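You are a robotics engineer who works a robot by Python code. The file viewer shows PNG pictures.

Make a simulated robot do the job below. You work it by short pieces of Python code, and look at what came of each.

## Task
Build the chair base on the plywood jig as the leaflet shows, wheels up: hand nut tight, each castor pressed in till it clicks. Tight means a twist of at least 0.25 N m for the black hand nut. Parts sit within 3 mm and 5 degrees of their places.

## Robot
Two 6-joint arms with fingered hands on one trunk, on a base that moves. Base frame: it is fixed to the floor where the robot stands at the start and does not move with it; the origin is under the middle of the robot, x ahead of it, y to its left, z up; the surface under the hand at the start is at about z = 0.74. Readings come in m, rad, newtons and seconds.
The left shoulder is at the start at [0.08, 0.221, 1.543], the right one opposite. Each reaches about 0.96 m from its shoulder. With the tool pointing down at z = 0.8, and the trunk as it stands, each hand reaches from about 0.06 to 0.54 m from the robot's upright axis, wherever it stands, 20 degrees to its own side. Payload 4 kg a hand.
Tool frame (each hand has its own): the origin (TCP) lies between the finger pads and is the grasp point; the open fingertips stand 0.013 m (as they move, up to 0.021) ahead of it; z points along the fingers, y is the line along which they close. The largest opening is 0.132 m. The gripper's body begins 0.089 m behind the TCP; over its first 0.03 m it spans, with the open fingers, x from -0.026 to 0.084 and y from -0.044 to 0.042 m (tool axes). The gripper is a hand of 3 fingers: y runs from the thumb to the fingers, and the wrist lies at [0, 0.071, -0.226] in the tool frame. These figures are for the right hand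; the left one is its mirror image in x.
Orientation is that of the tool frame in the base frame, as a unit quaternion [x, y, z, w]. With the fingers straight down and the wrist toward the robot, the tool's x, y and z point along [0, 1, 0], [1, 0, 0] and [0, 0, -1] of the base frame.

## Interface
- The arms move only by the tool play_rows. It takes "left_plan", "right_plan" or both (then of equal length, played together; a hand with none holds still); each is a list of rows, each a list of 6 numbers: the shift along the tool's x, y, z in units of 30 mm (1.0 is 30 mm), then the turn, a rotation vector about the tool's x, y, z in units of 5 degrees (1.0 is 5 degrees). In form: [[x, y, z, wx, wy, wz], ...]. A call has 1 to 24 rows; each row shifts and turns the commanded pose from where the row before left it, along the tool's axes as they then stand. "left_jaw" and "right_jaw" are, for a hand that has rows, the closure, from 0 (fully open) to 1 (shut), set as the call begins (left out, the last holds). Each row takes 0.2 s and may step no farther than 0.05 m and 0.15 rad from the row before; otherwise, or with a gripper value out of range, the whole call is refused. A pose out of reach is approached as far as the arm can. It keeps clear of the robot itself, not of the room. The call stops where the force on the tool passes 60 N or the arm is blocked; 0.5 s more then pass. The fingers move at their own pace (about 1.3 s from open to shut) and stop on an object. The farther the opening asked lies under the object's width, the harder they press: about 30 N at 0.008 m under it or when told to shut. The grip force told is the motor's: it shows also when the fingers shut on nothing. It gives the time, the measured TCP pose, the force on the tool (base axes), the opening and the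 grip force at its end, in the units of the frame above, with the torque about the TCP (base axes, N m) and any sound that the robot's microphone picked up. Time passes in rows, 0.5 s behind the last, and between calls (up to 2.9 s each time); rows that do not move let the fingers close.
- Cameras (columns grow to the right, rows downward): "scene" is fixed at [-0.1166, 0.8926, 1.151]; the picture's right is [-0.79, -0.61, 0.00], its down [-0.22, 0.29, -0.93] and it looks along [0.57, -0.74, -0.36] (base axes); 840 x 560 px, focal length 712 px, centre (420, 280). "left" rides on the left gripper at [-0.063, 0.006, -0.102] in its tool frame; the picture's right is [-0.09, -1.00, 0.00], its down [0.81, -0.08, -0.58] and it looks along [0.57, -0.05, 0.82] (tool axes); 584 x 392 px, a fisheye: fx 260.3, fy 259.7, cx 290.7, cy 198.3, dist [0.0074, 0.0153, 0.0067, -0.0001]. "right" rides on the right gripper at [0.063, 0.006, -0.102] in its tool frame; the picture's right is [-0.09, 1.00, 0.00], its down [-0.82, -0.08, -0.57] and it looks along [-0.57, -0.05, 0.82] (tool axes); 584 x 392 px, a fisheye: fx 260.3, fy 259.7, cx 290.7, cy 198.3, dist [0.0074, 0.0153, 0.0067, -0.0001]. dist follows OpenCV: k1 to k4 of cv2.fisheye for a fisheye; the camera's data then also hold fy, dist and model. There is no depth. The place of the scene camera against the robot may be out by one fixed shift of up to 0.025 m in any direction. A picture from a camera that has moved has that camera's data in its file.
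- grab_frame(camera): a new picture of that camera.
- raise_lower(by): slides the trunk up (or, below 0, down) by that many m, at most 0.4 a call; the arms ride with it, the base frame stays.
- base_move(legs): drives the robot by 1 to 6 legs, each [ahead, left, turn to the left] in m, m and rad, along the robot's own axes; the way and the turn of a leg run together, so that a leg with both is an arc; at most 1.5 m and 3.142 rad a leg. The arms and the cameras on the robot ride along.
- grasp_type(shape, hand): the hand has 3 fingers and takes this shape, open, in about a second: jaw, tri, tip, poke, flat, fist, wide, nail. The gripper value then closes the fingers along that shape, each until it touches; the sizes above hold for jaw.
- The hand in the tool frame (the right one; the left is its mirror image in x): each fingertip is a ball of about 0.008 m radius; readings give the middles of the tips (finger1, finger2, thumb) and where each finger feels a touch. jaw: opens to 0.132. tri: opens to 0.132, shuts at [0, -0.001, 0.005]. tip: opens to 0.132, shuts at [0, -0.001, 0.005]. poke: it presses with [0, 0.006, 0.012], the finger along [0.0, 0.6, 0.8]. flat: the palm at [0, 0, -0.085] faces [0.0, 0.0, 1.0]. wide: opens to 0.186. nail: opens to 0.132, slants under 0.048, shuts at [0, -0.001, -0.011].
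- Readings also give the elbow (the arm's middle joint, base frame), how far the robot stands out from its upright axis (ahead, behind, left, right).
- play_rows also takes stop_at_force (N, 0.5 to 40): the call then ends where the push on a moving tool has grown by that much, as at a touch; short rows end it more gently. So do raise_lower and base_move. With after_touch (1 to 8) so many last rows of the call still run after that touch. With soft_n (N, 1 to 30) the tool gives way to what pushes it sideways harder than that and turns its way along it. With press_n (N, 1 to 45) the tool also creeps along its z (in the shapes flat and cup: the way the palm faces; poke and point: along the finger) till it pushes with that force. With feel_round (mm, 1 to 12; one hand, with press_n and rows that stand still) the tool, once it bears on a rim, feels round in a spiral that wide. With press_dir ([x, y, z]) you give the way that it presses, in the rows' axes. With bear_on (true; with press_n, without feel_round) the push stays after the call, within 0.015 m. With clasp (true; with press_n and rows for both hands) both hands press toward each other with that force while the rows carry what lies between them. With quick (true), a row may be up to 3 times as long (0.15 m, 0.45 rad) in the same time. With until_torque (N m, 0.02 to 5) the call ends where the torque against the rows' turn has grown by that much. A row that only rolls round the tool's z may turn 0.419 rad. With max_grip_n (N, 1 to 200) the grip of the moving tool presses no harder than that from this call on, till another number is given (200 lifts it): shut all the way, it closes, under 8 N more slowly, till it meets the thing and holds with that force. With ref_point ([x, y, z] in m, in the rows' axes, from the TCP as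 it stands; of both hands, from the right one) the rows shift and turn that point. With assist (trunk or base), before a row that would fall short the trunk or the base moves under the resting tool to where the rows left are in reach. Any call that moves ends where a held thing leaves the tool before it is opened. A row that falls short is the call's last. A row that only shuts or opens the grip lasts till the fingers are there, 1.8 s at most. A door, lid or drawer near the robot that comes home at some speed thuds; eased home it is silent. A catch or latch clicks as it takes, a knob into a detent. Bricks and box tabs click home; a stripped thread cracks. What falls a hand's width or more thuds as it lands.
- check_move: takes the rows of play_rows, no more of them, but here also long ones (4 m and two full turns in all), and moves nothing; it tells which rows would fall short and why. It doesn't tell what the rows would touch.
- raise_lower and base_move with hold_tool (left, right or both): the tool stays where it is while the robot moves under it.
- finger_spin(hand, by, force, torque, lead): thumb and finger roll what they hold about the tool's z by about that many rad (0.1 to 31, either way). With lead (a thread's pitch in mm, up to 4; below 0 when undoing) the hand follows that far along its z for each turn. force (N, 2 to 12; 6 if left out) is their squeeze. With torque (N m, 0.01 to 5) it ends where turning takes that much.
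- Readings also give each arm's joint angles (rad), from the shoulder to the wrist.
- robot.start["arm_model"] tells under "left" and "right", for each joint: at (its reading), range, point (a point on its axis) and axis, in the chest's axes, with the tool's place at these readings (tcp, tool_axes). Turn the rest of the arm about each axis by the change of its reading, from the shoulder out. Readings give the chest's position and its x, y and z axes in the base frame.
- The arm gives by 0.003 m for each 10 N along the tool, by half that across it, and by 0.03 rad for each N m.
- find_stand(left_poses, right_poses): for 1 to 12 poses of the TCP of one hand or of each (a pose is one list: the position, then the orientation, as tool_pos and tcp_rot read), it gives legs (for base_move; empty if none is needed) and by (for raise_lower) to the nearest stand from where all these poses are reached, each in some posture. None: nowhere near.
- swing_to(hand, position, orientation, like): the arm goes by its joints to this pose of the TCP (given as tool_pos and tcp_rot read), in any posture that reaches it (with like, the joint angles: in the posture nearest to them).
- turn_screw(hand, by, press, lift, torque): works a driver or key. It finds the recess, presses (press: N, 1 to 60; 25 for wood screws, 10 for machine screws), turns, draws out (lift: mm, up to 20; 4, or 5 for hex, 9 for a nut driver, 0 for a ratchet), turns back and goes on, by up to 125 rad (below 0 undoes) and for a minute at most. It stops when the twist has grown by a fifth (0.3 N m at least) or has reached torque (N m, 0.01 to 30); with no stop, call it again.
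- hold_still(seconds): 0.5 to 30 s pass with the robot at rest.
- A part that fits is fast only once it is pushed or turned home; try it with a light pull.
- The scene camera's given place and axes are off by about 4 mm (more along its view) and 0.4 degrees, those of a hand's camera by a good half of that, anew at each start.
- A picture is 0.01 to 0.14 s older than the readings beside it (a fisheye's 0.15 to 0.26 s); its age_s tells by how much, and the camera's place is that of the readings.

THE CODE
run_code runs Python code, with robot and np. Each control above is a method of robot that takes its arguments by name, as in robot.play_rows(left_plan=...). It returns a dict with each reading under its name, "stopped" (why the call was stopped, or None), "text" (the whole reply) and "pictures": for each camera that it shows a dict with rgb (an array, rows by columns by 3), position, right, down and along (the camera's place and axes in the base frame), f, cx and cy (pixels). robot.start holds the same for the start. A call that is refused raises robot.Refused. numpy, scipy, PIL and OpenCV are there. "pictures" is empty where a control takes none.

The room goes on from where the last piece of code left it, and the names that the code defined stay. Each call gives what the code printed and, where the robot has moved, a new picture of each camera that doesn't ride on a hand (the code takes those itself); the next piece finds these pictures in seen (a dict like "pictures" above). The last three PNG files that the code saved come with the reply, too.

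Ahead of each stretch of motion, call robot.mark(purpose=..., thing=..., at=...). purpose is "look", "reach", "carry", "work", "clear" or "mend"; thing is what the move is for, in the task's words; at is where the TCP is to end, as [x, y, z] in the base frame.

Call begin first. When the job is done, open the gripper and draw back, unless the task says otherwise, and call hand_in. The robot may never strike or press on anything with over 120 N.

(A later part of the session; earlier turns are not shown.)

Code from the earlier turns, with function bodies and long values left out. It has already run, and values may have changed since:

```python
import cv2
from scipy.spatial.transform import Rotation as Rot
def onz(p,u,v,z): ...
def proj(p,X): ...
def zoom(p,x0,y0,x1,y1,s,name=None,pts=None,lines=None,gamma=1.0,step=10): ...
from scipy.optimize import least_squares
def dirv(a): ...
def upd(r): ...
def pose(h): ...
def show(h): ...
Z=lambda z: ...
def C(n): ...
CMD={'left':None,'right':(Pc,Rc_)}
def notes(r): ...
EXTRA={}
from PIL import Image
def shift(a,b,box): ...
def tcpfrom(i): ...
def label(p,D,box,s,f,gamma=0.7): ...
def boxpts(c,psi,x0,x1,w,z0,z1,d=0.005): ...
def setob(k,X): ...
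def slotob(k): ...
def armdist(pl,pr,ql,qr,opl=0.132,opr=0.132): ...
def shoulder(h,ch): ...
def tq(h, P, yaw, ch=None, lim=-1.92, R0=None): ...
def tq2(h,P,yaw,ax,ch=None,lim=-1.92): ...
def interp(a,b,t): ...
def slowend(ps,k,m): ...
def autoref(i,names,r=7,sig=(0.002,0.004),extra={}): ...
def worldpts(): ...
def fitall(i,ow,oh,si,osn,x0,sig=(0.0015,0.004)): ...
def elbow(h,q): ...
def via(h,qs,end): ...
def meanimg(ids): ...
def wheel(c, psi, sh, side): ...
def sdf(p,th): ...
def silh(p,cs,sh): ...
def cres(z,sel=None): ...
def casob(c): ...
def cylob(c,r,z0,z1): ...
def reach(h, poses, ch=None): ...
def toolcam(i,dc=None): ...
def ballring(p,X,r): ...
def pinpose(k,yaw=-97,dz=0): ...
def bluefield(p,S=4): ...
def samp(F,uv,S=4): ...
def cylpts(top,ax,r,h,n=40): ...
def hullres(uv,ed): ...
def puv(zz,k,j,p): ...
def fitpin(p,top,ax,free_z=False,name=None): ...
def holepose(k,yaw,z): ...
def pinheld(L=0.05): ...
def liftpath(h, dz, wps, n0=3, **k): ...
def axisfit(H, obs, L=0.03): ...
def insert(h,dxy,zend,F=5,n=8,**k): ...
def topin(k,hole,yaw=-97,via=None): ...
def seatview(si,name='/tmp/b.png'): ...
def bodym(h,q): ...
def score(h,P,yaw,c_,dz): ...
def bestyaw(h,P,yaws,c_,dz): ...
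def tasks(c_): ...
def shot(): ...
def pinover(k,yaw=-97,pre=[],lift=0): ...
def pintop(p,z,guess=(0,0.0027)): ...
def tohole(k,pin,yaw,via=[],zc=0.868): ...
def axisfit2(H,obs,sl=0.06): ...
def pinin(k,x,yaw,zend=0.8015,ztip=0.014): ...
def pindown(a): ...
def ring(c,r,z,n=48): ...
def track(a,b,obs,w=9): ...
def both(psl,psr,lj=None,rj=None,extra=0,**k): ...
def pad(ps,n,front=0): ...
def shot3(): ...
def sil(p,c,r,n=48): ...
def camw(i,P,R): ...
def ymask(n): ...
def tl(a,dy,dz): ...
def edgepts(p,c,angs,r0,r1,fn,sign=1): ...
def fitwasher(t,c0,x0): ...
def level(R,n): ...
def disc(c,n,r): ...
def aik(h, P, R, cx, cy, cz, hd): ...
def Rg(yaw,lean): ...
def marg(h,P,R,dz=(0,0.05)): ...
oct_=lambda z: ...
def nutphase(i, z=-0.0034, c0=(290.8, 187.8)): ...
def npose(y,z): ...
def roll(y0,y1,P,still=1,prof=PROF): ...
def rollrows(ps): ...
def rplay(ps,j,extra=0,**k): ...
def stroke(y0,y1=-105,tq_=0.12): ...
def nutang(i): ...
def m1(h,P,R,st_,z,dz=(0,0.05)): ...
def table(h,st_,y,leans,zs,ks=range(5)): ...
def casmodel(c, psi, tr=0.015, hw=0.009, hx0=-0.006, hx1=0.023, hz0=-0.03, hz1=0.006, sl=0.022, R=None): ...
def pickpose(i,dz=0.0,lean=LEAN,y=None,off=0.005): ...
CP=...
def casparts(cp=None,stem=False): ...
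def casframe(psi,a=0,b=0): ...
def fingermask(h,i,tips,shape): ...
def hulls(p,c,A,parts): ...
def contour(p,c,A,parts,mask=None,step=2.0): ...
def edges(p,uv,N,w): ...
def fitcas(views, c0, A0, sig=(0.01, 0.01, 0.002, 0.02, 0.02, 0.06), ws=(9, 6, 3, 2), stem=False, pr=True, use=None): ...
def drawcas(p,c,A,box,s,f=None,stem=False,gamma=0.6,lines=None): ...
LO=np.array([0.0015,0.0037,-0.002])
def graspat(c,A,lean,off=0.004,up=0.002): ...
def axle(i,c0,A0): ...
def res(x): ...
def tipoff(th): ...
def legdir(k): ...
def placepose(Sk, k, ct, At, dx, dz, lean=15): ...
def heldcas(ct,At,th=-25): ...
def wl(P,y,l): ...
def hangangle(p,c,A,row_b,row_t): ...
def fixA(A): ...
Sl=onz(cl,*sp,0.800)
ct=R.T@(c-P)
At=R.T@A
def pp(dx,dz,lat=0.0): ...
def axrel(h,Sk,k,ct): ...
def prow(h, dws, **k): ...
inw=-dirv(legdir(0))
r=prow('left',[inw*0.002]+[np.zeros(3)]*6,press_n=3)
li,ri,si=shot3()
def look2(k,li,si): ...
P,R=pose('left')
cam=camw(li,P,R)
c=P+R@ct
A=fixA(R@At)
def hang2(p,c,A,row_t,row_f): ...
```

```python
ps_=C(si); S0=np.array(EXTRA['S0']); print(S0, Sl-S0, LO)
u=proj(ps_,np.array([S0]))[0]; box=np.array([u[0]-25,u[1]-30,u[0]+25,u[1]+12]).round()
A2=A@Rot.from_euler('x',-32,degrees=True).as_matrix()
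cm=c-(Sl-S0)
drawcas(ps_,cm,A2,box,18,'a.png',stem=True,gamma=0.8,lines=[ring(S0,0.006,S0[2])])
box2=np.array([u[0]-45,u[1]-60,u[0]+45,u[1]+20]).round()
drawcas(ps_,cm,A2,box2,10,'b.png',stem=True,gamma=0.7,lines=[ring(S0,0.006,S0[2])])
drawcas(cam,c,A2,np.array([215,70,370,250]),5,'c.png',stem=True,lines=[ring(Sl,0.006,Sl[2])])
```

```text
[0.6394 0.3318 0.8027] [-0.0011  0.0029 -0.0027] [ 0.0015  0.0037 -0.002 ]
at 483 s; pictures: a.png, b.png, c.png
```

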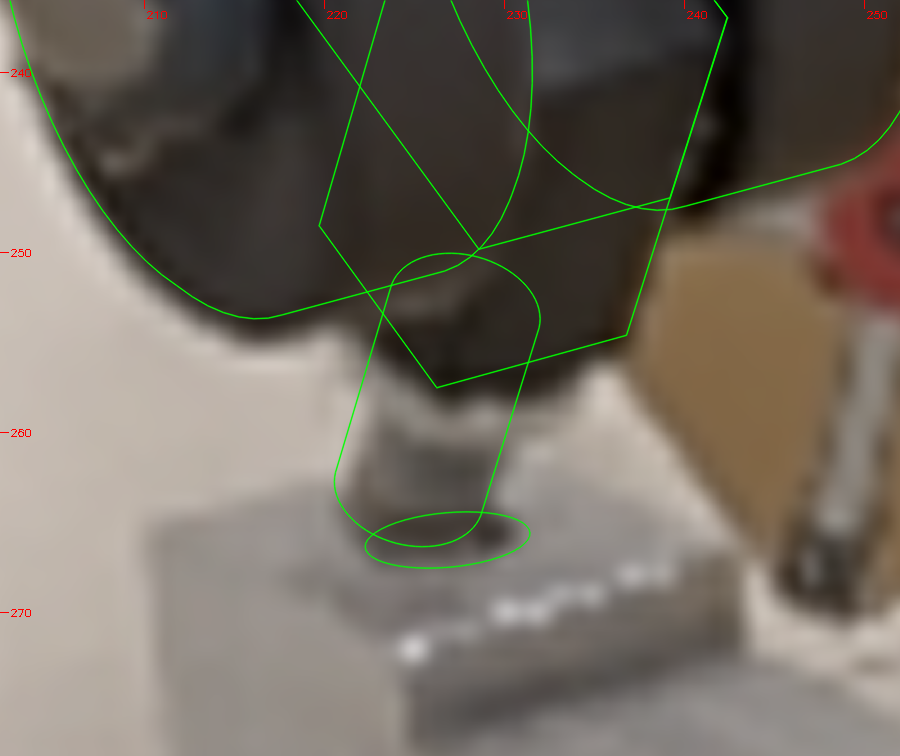

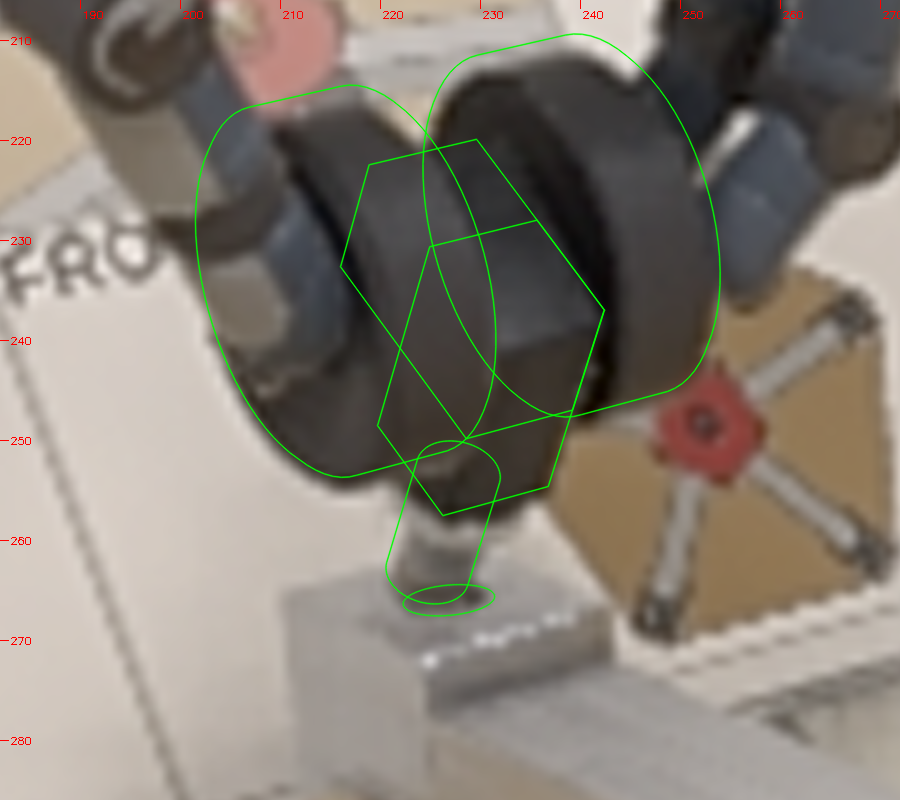

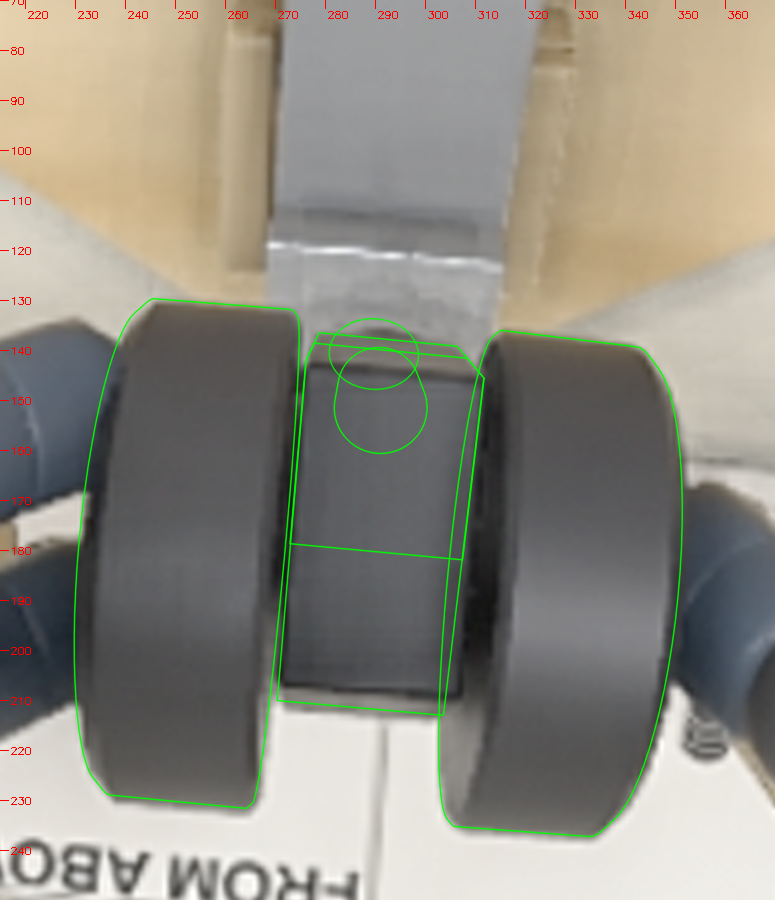

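```python
Sl=Sl+0.001*dirv(legdir(0)+90); Sl[2]=0.8025
print(axrel('left',Sl,0,ct))
P,R=pose('left')
robot.mark(purpose='work',thing='castor into its socket',at=(P+Z(0.002)).round(4).tolist())
r=prow('left',[Z(0.002)]+[np.zeros(3)]*3)
print(axrel('left',Sl,0,ct))
li,ri,si=shot3(); look2(0,li,si)
```

```text
[0.0001 0.0136 0.05  ]
left P [0.6186 0.337  0.8585] yaw -97.05 tilt [ -2.95 -14.32] F [-0.2, -0.7, -1.0] T [-0.07, 0.02, -0.03] w 0.0454 g 30.6 q [-0.02 -0.06  1.76 -0.69 -1.48 -1.48]
[-0.0011  0.0137  0.051 ]
at 484 s; pictures: scene, a.png, b.png
```

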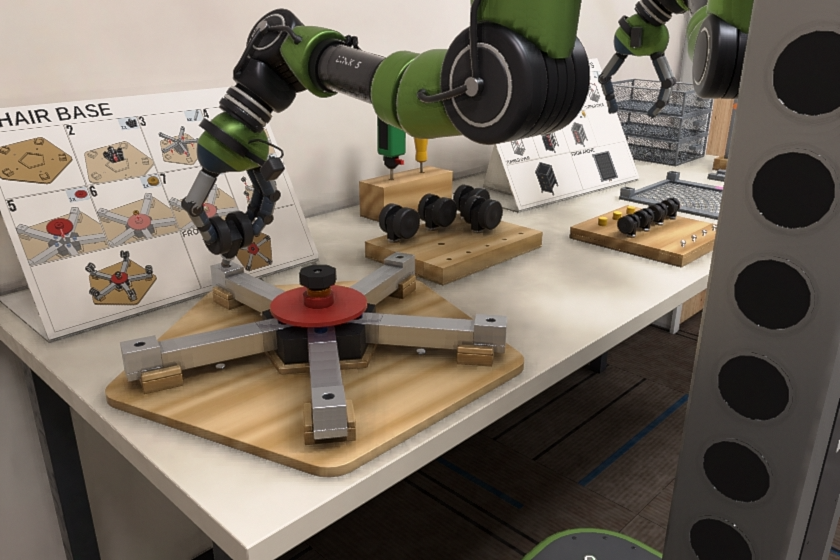

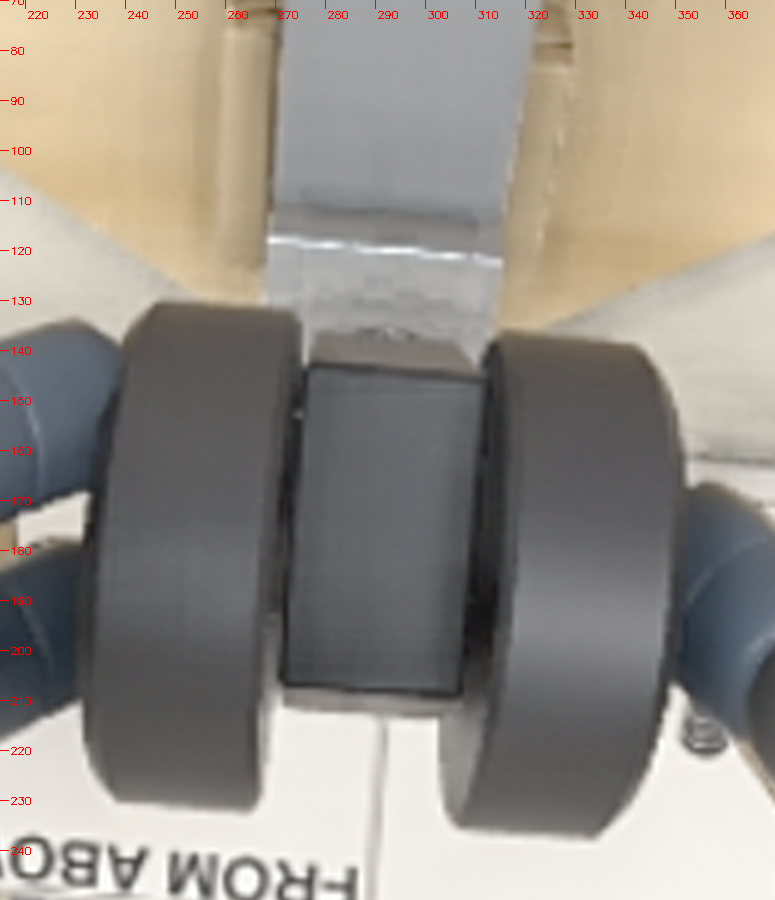

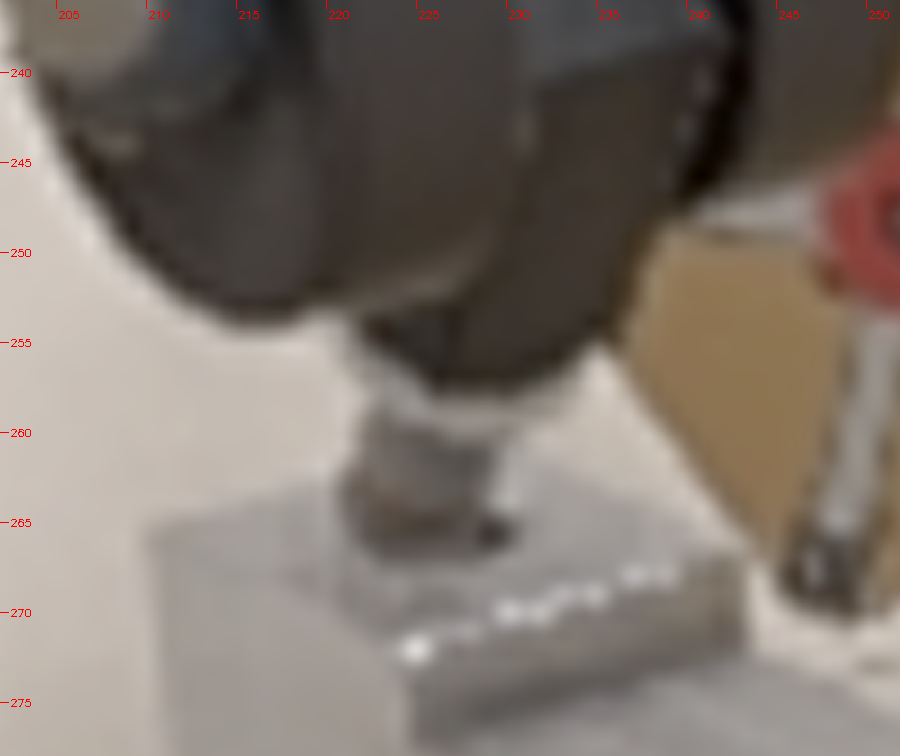

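```python
n=int(li[1:]); ims=[]
for j in range(n-5,n+1):
    p=C('L%d'%j); im=zoom(p,255,105,330,220,5,gamma=0.6); cv2.putText(im,'L%d'%j,(150,560),0,1,(255,255,0),2); ims.append(im)
Image.fromarray(np.concatenate([np.concatenate(ims[:3],1),np.concatenate(ims[3:],1)],0)).save('a.png')
m=int(si[1:]); ims=[]
for j in range(m-3,m+1):
    p=C('S%d'%j); im=zoom(p,210,245,245,275,16,gamma=0.8,step=5); cv2.putText(im,'S%d'%j,(20,460),0,1,(255,255,0),2); ims.append(im)
Image.fromarray(np.concatenate([np.concatenate(ims[:2],1),np.concatenate(ims[2:],1)],0)).save('b.png')
print(r['text'][:400])
```

```text
clock: 484.2
left_tool_pos: [0.6186, 0.337, 0.8585]
left_tcp_rot: [0.99, -0.061, 0.126, 0.018]
left_force: [-0.2, -0.7, -1.0]
left_mean force: [-0.02, -0.81, -0.81]
left_torque: [-0.07, 0.02, -0.03]
left_gripper_width: 0.0454
left_grip_force: 30.6
left_shape: jaw
left_fingertips: [[-0.012, 0.03, 0.0051], [0.0123, 0.0291, 0.0054], [-0.0002, -0.0299, 0.0029]]
left_touch: [[-0.0122, 0.0245, 0.0053],
at 484 s; pictures: a.png, b.png
```

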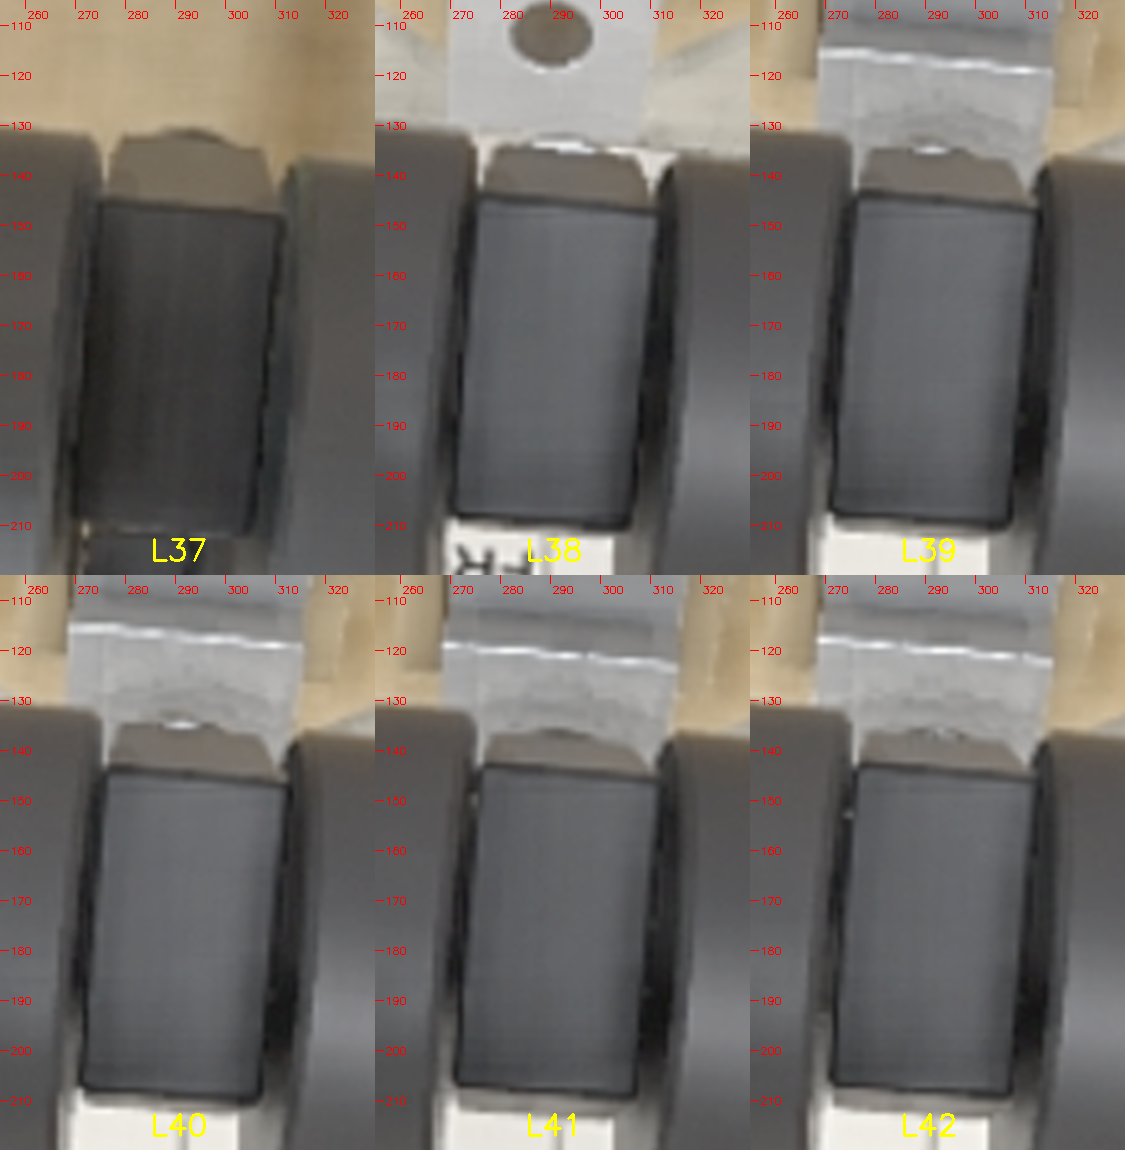

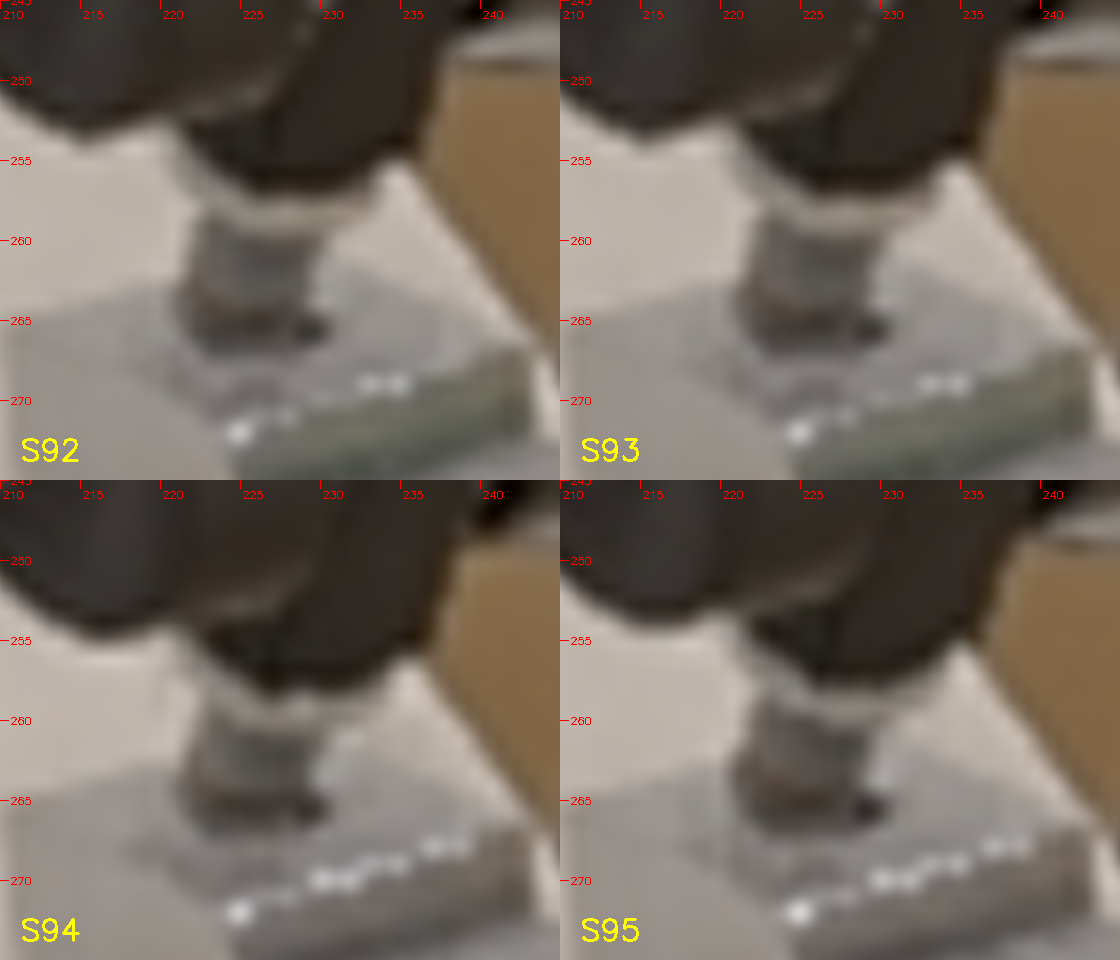

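```python
zoom(C('L38'),255,75,330,145,11,'a.png',gamma=1.0)
zoom(C('L42'),255,85,330,155,11,'b.png',gamma=1.0)
zoom(C('S91'),205,235,250,280,18,'c.png',gamma=0.9,step=5)
```

```text
at 484 s; pictures: a.png, b.png, c.png
```

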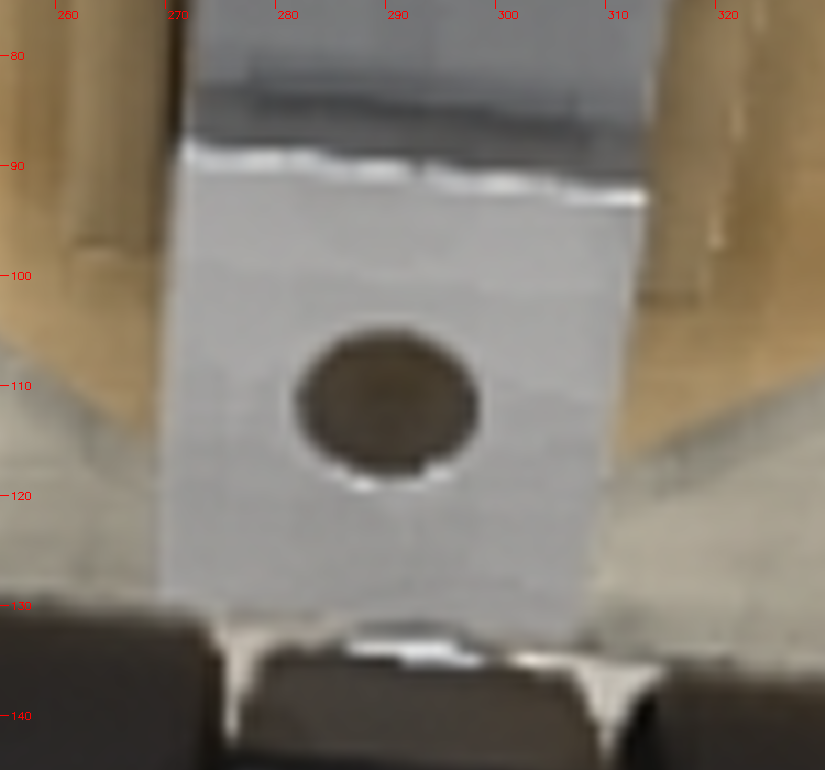

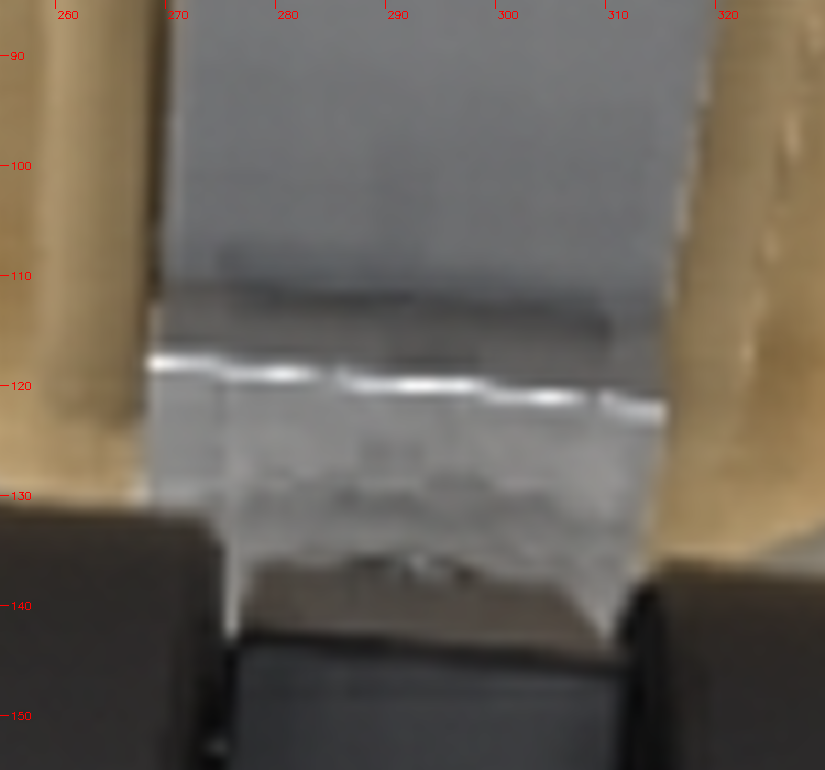

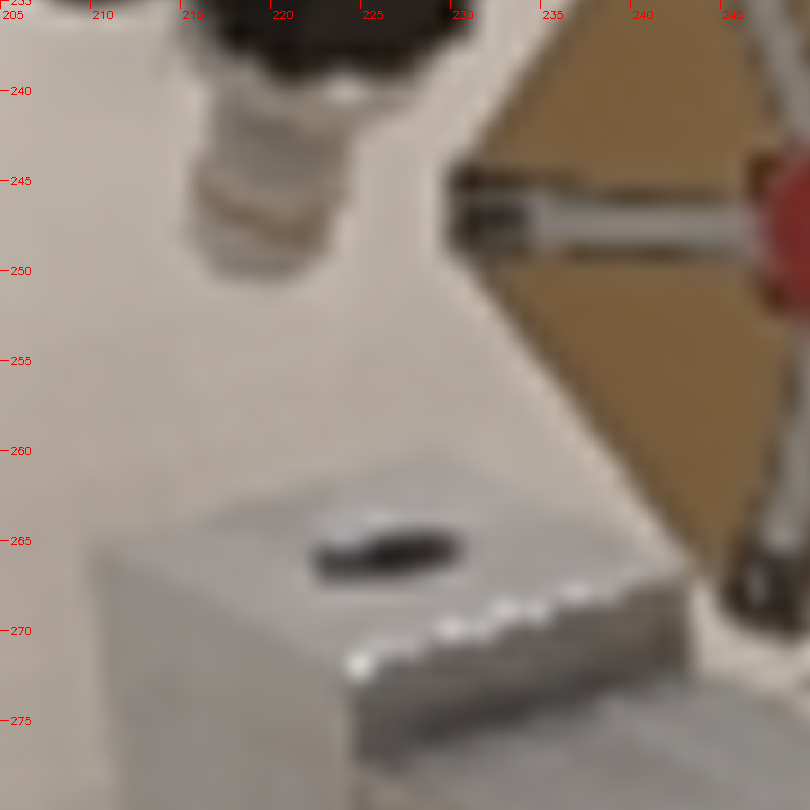

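```python
P,R=pose('left'); cam=camw('L42',P,R); c=P+R@ct; A=fixA(R@At)
a=legdir(0); Bm=np.c_[dirv(a+90),-dirv(a),Z(1)]
c38=C('L38'); c42=C('L42')
for z in(0.798,0.800,0.8025,0.805):
    e1,e2,hc=[onz(c38,*uv,z) for uv in((271.5,88.7),(313.8,93.2),(290.2,111.6))]
    f1,f2=[onz(c42,*uv,z) for uv in((268.5,117.8),(315.3,122.3))]
    g1,g2=[onz(cam,*uv,z) for uv in((268.5,117.8),(315.3,122.3))]
    off=hc-(e1+e2)/2; hole=(g1+g2)/2+off
    print(z,'W',np.linalg.norm(e1-e2).round(4),np.linalg.norm(f1-f2).round(4),'off',(Bm.T@off).round(4),'edge diff',(Bm.T@((f1+f2)/2-(e1+e2)/2)).round(4),'axle-hole',(Bm.T@(c-hole)).round(4),'tip-hole',[(Bm.T@(c+A@tipoff(t)-hole)).round(4) for t in(-31,)])
print(np.degrees(np.arctan2(*(g2-g1)[[1,0]])), np.degrees(np.arctan2(A[1,0],A[0,0])),A)
```

```text
0.798 W 0.0294 0.0297 off [-0.     -0.0173  0.    ] edge diff [-0.0006 -0.0007  0.    ] axle-hole [0.0012 0.0157 0.0555] tip-hole [array([0.0011, 0.    , 0.0061])]
0.8 W 0.029 0.0293 off [-0.     -0.0171  0.    ] edge diff [-0.0006 -0.0004  0.    ] axle-hole [0.0012 0.0143 0.0535] tip-hole [array([ 0.0012, -0.0015,  0.0041])]
0.8025 W 0.0286 0.0288 off [-0.     -0.0168  0.    ] edge diff [-0.0005 -0.0001  0.    ] axle-hole [0.0012 0.0124 0.051 ] tip-hole [array([ 0.0012, -0.0033,  0.0016])]
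0.805 W 0.0281 0.0283 off [-0.     -0.0166  0.    ] edge diff [-0.0005  0.0003  0.    ] axle-hole [0.0013 0.0106 0.0485] tip-hole [array([ 0.0013, -0.0052, -0.0009])]
83.16470446865482 82.93493159833605 [[ 0.123  -0.9924  0.0002]
 [ 0.9924  0.123   0.0012]
 [-0.0013  0.      1.    ]]
at 484 s; pictures: none, as the robot has not moved
```

```python
lat=dirv(legdir(0)+90)
Sl=c-Bm@np.array([0.0015,0.0128,0.0515]); print(Sl)
P,R=pose('left')
robot.mark(purpose='work',thing='castor into its socket',at=(P+inw*0.003-lat*0.0015).round(4).tolist())
r=prow('left',[inw*0.003-lat*0.0015]+[np.zeros(3)]*2)
print(axrel('left',Sl,0,ct))
li,ri,si=shot3(); look2(0,li,si)
```

```text
[0.6371 0.3333 0.802 ]
left P [0.6168 0.3362 0.8573] yaw -97.05 tilt [ -2.85 -14.44] F [-0.1, -0.3, -0.5] T [-0.02, 0.01, 0.01] w 0.0454 g 30.0 q [-0.03 -0.07  1.77 -0.69 -1.49 -1.47]
[0.0005 0.0145 0.0503]
at 486 s; pictures: scene, a.png, b.png
```

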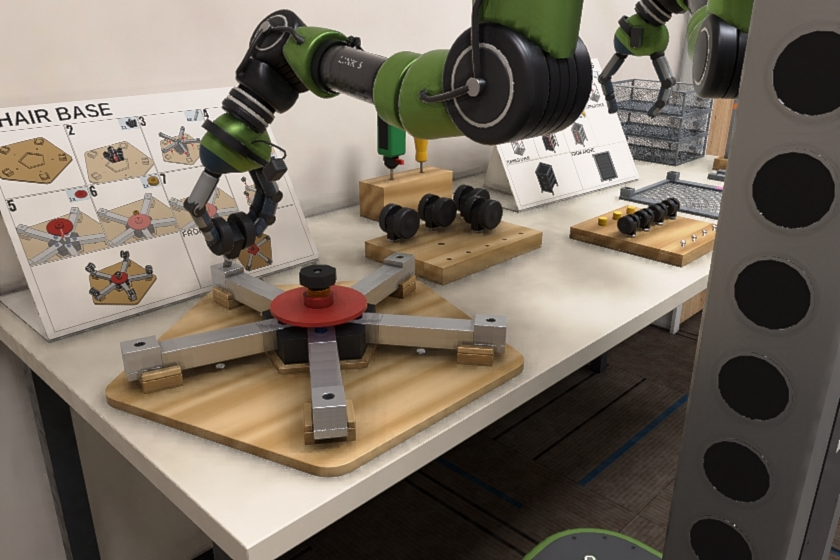

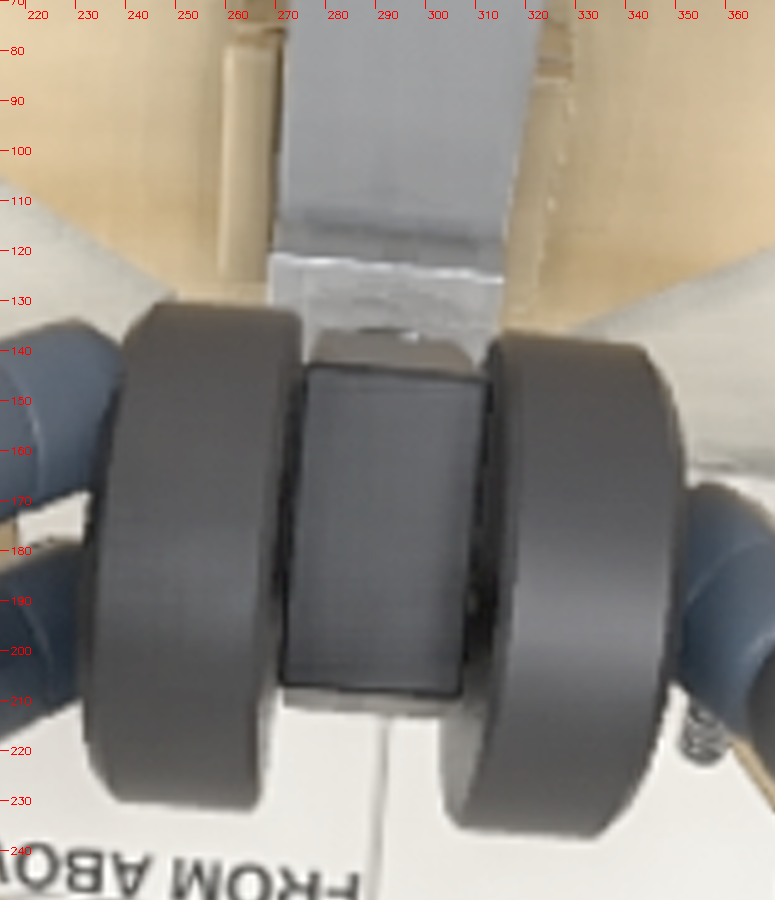

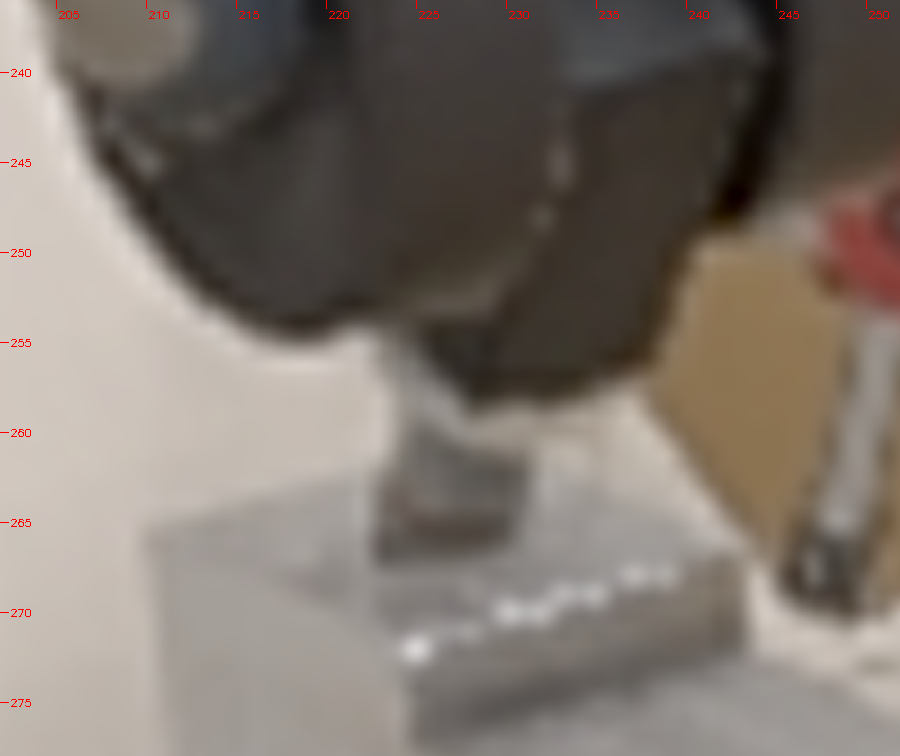

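```python
P,R=pose('left')
robot.mark(purpose='work',thing='castor into its socket',at=(P-inw*0.027+Z(-0.01)).round(4).tolist())
r=prow('left',[np.zeros(3)]*2+[-inw*0.027/12-lat*0.0003/12]*12+[np.zeros(3)]*4,press_n=3)
print(axrel('left',Sl,0,ct),r['left_mean force'],r['stopped'])
li,ri,si=shot3(); look2(0,li,si)
```

```text
left P [0.6455 0.3335 0.8502] yaw -97.17 tilt [ -2.52 -14.46] F [-0.5, 1.6, -0.2] T [0.09, -0.01, -0.01] w 0.0454 g 30.5 q [-0.03  0.    1.67 -0.7  -1.47 -1.45]
[ 0.0014 -0.0143  0.0432] [0.29, 1.22, -0.77] None
at 490 s; pictures: scene, a.png, b.png
```

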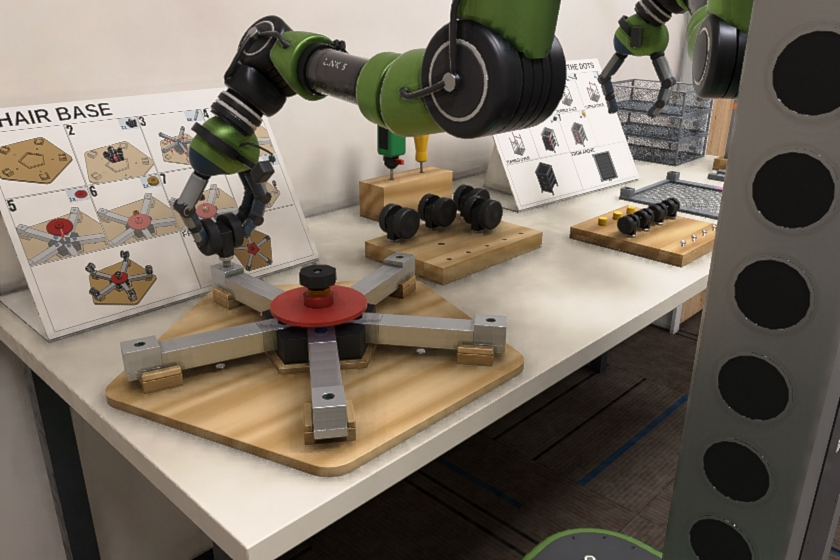

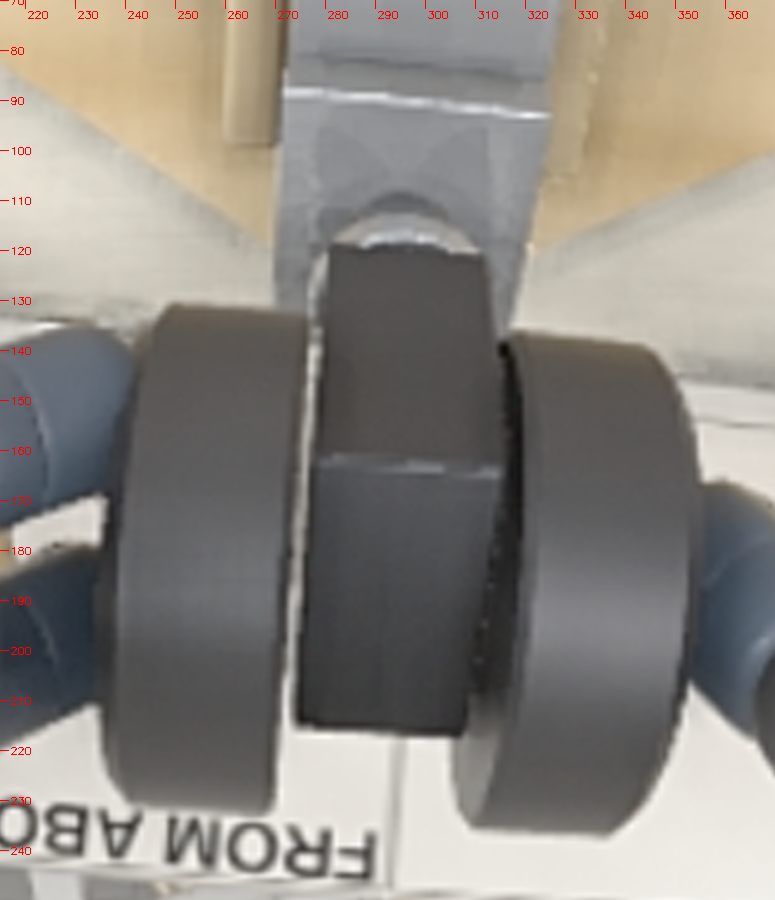

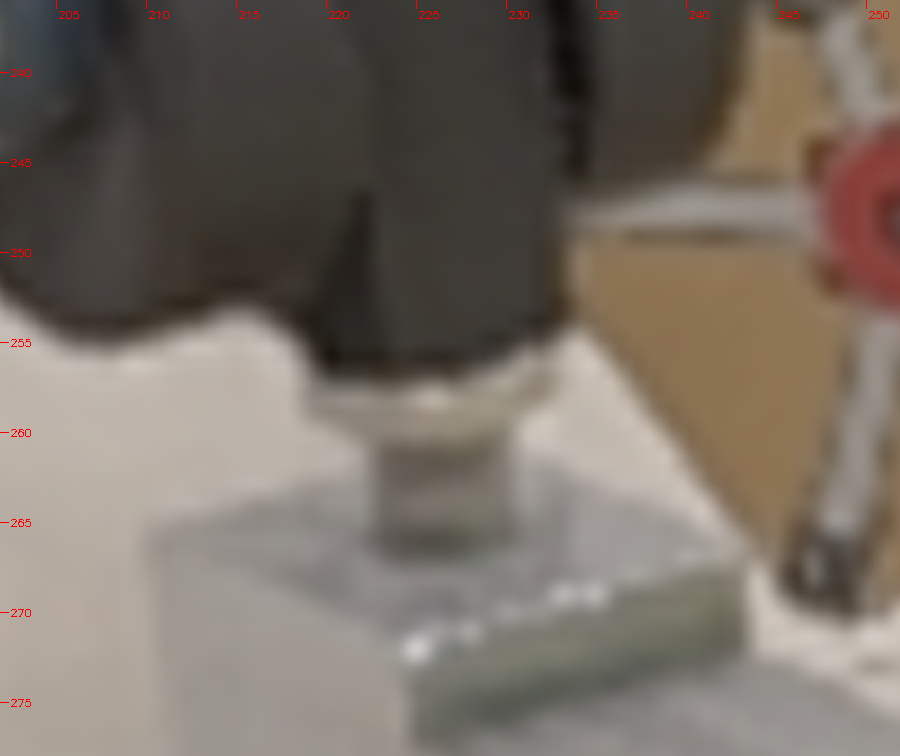

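```python
P,R=pose('left')
robot.mark(purpose='work',thing='press castor in till it clicks',at=(P+Z(-0.012)).round(4).tolist())
r=prow('left',[lat*0.0008+inw*0.001]+[np.zeros(3)]*7,press_n=22)
print(axrel('left',Sl,0,ct),r['left_mean force'],r['stopped']); print({k:v for k,v in r.items() if not k.startswith(('left','right')) and k not in('pictures','text')})
li,ri,si=shot3(); look2(0,li,si)
```

```text
>> heard: snap
left P [0.645  0.3335 0.8363] yaw -97.06 tilt [ -2.68 -15.49] F [0.5, 1.9, 19.8] T [-0.06, -0.19, -0.07] w 0.0467 g 30.5 q [-0.02  0.    1.63 -0.7  -1.42 -1.42]
[ 0.0014 -0.0139  0.0294] [0.1, 0.48, 12.21] None
{'stopped': None, 'clock': 491.5, 'trunk travel left (down, up)': [-0.7, 0.14], 'robot x, y, heading': [0.0931, 0.1241, -0.114], 'stands out': [0.546, 0.29, 0.349, 0.524], 'chest position': [0.0927, 0.1185, 1.4466], 'chest axes': [[0.9928, -0.1197, 0.0004], [0.1197, 0.9928, 0.0009], [-0.0004, -0.0008, 1.0]], 'heard': 'snap'}
at 492 s; pictures: scene, a.png, b.png
```

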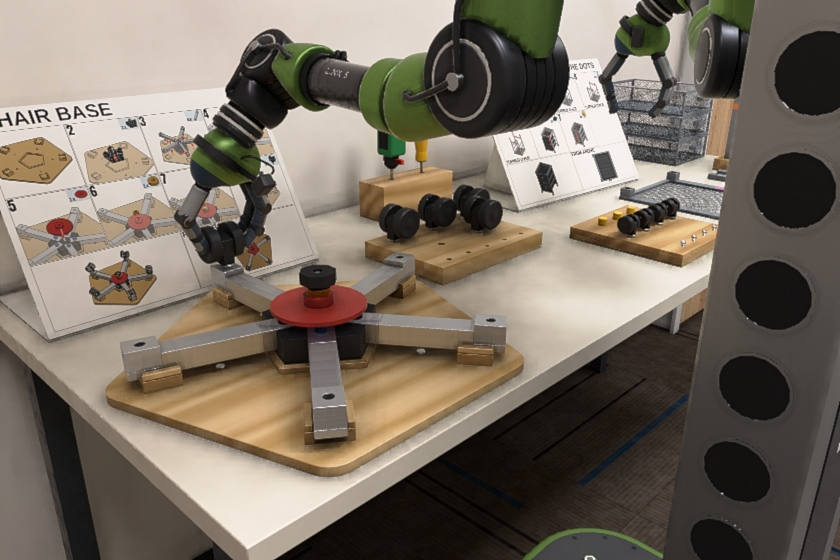

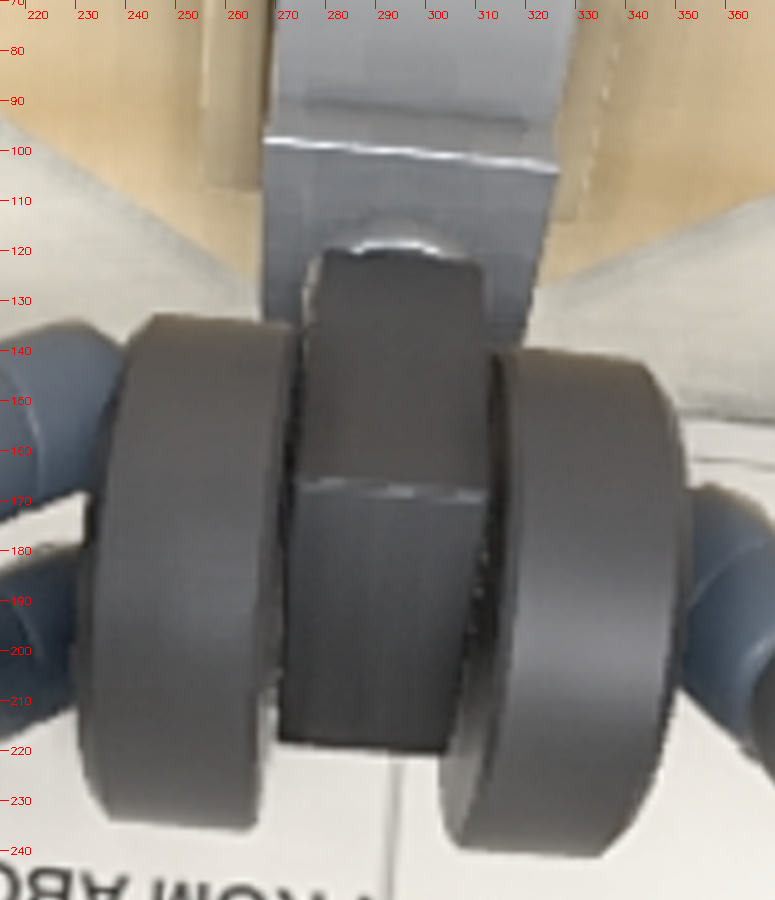

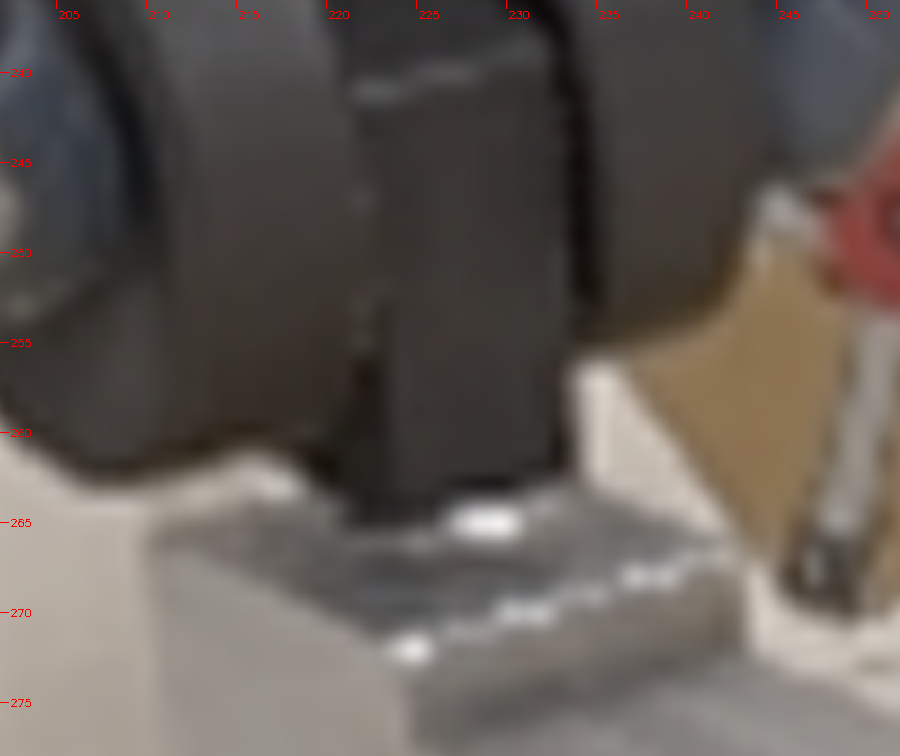

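```python
r=upd(robot.hold_still(seconds=0.5)); show('left'); print(axrel('left',Sl,0,ct), r.get('left_mean force'))
```

```text
left P [0.6449 0.3334 0.8361] yaw -97.06 tilt [ -2.68 -15.49] F [1.1, 2.0, 20.8] T [0.02, -0.15, -0.07] w 0.0468 g 29.3 q [-0.02  0.    1.63 -0.7  -1.42 -1.42]
[ 0.0013 -0.0138  0.0292] [0.34, 2.65, 20.34]
at 492 s; pictures: scene
```

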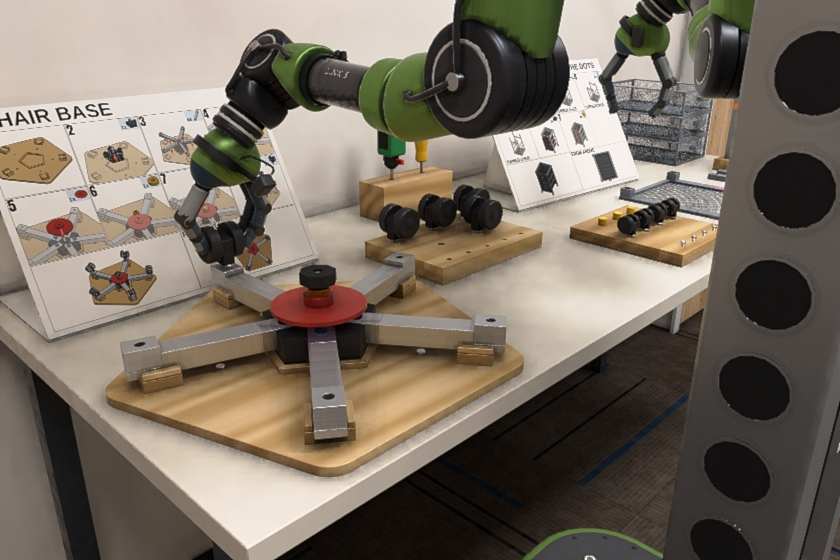

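```python
P,R=pose('left')
robot.mark(purpose='work',thing='light pull on the castor',at=(P+Z(0.003)).round(4).tolist())
r=prow('left',[Z(0.0035)]*2+[np.zeros(3)]*3)
print(axrel('left',Sl,0,ct),r['left_mean force'],r['stopped'])
```

```text
left P [0.6442 0.333  0.8372] yaw -97.29 tilt [ -2.81 -15.14] F [1.7, 0.9, 8.0] T [-0.08, -0.06, -0.06] w 0.0467 g 29.7 q [-0.02  0.    1.63 -0.7  -1.42 -1.43]
[ 0.0007 -0.0132  0.0303] [2.34, 1.06, 8.55] None
at 493 s; pictures: scene
```

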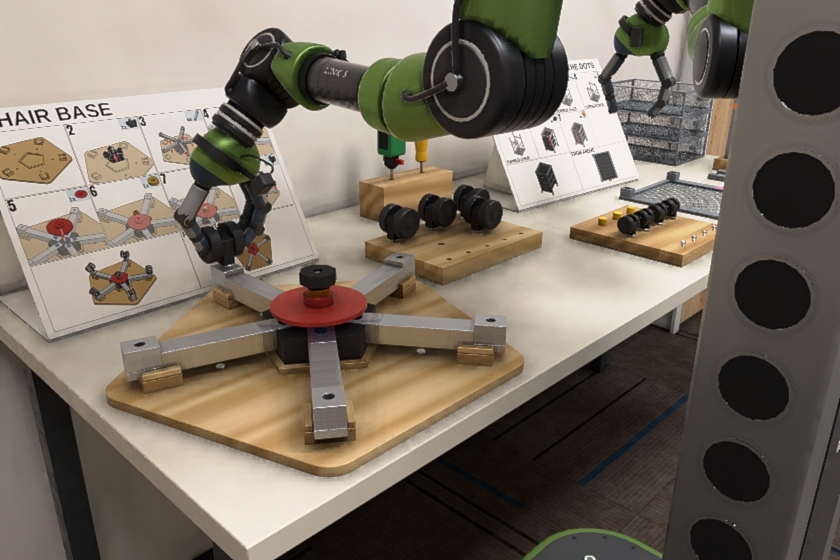

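```python
r=prow('left',[Z(0.0033)]*2+[np.zeros(3)]*3)
print(axrel('left',Sl,0,ct),r['left_mean force'],r['stopped'])
li,ri,si=shot3(); look2(0,li,si)
```

```text
left P [0.6446 0.3336 0.8373] yaw -97.28 tilt [ -2.88 -14.44] F [2.6, 0.6, -4.4] T [-0.06, 0.01, -0.05] w 0.0462 g 30.1 q [-0.02  0.    1.64 -0.69 -1.44 -1.44]
[ 0.0014 -0.0134  0.0303] [2.77, 0.7, -3.27] None
at 494 s; pictures: scene, a.png, b.png
```

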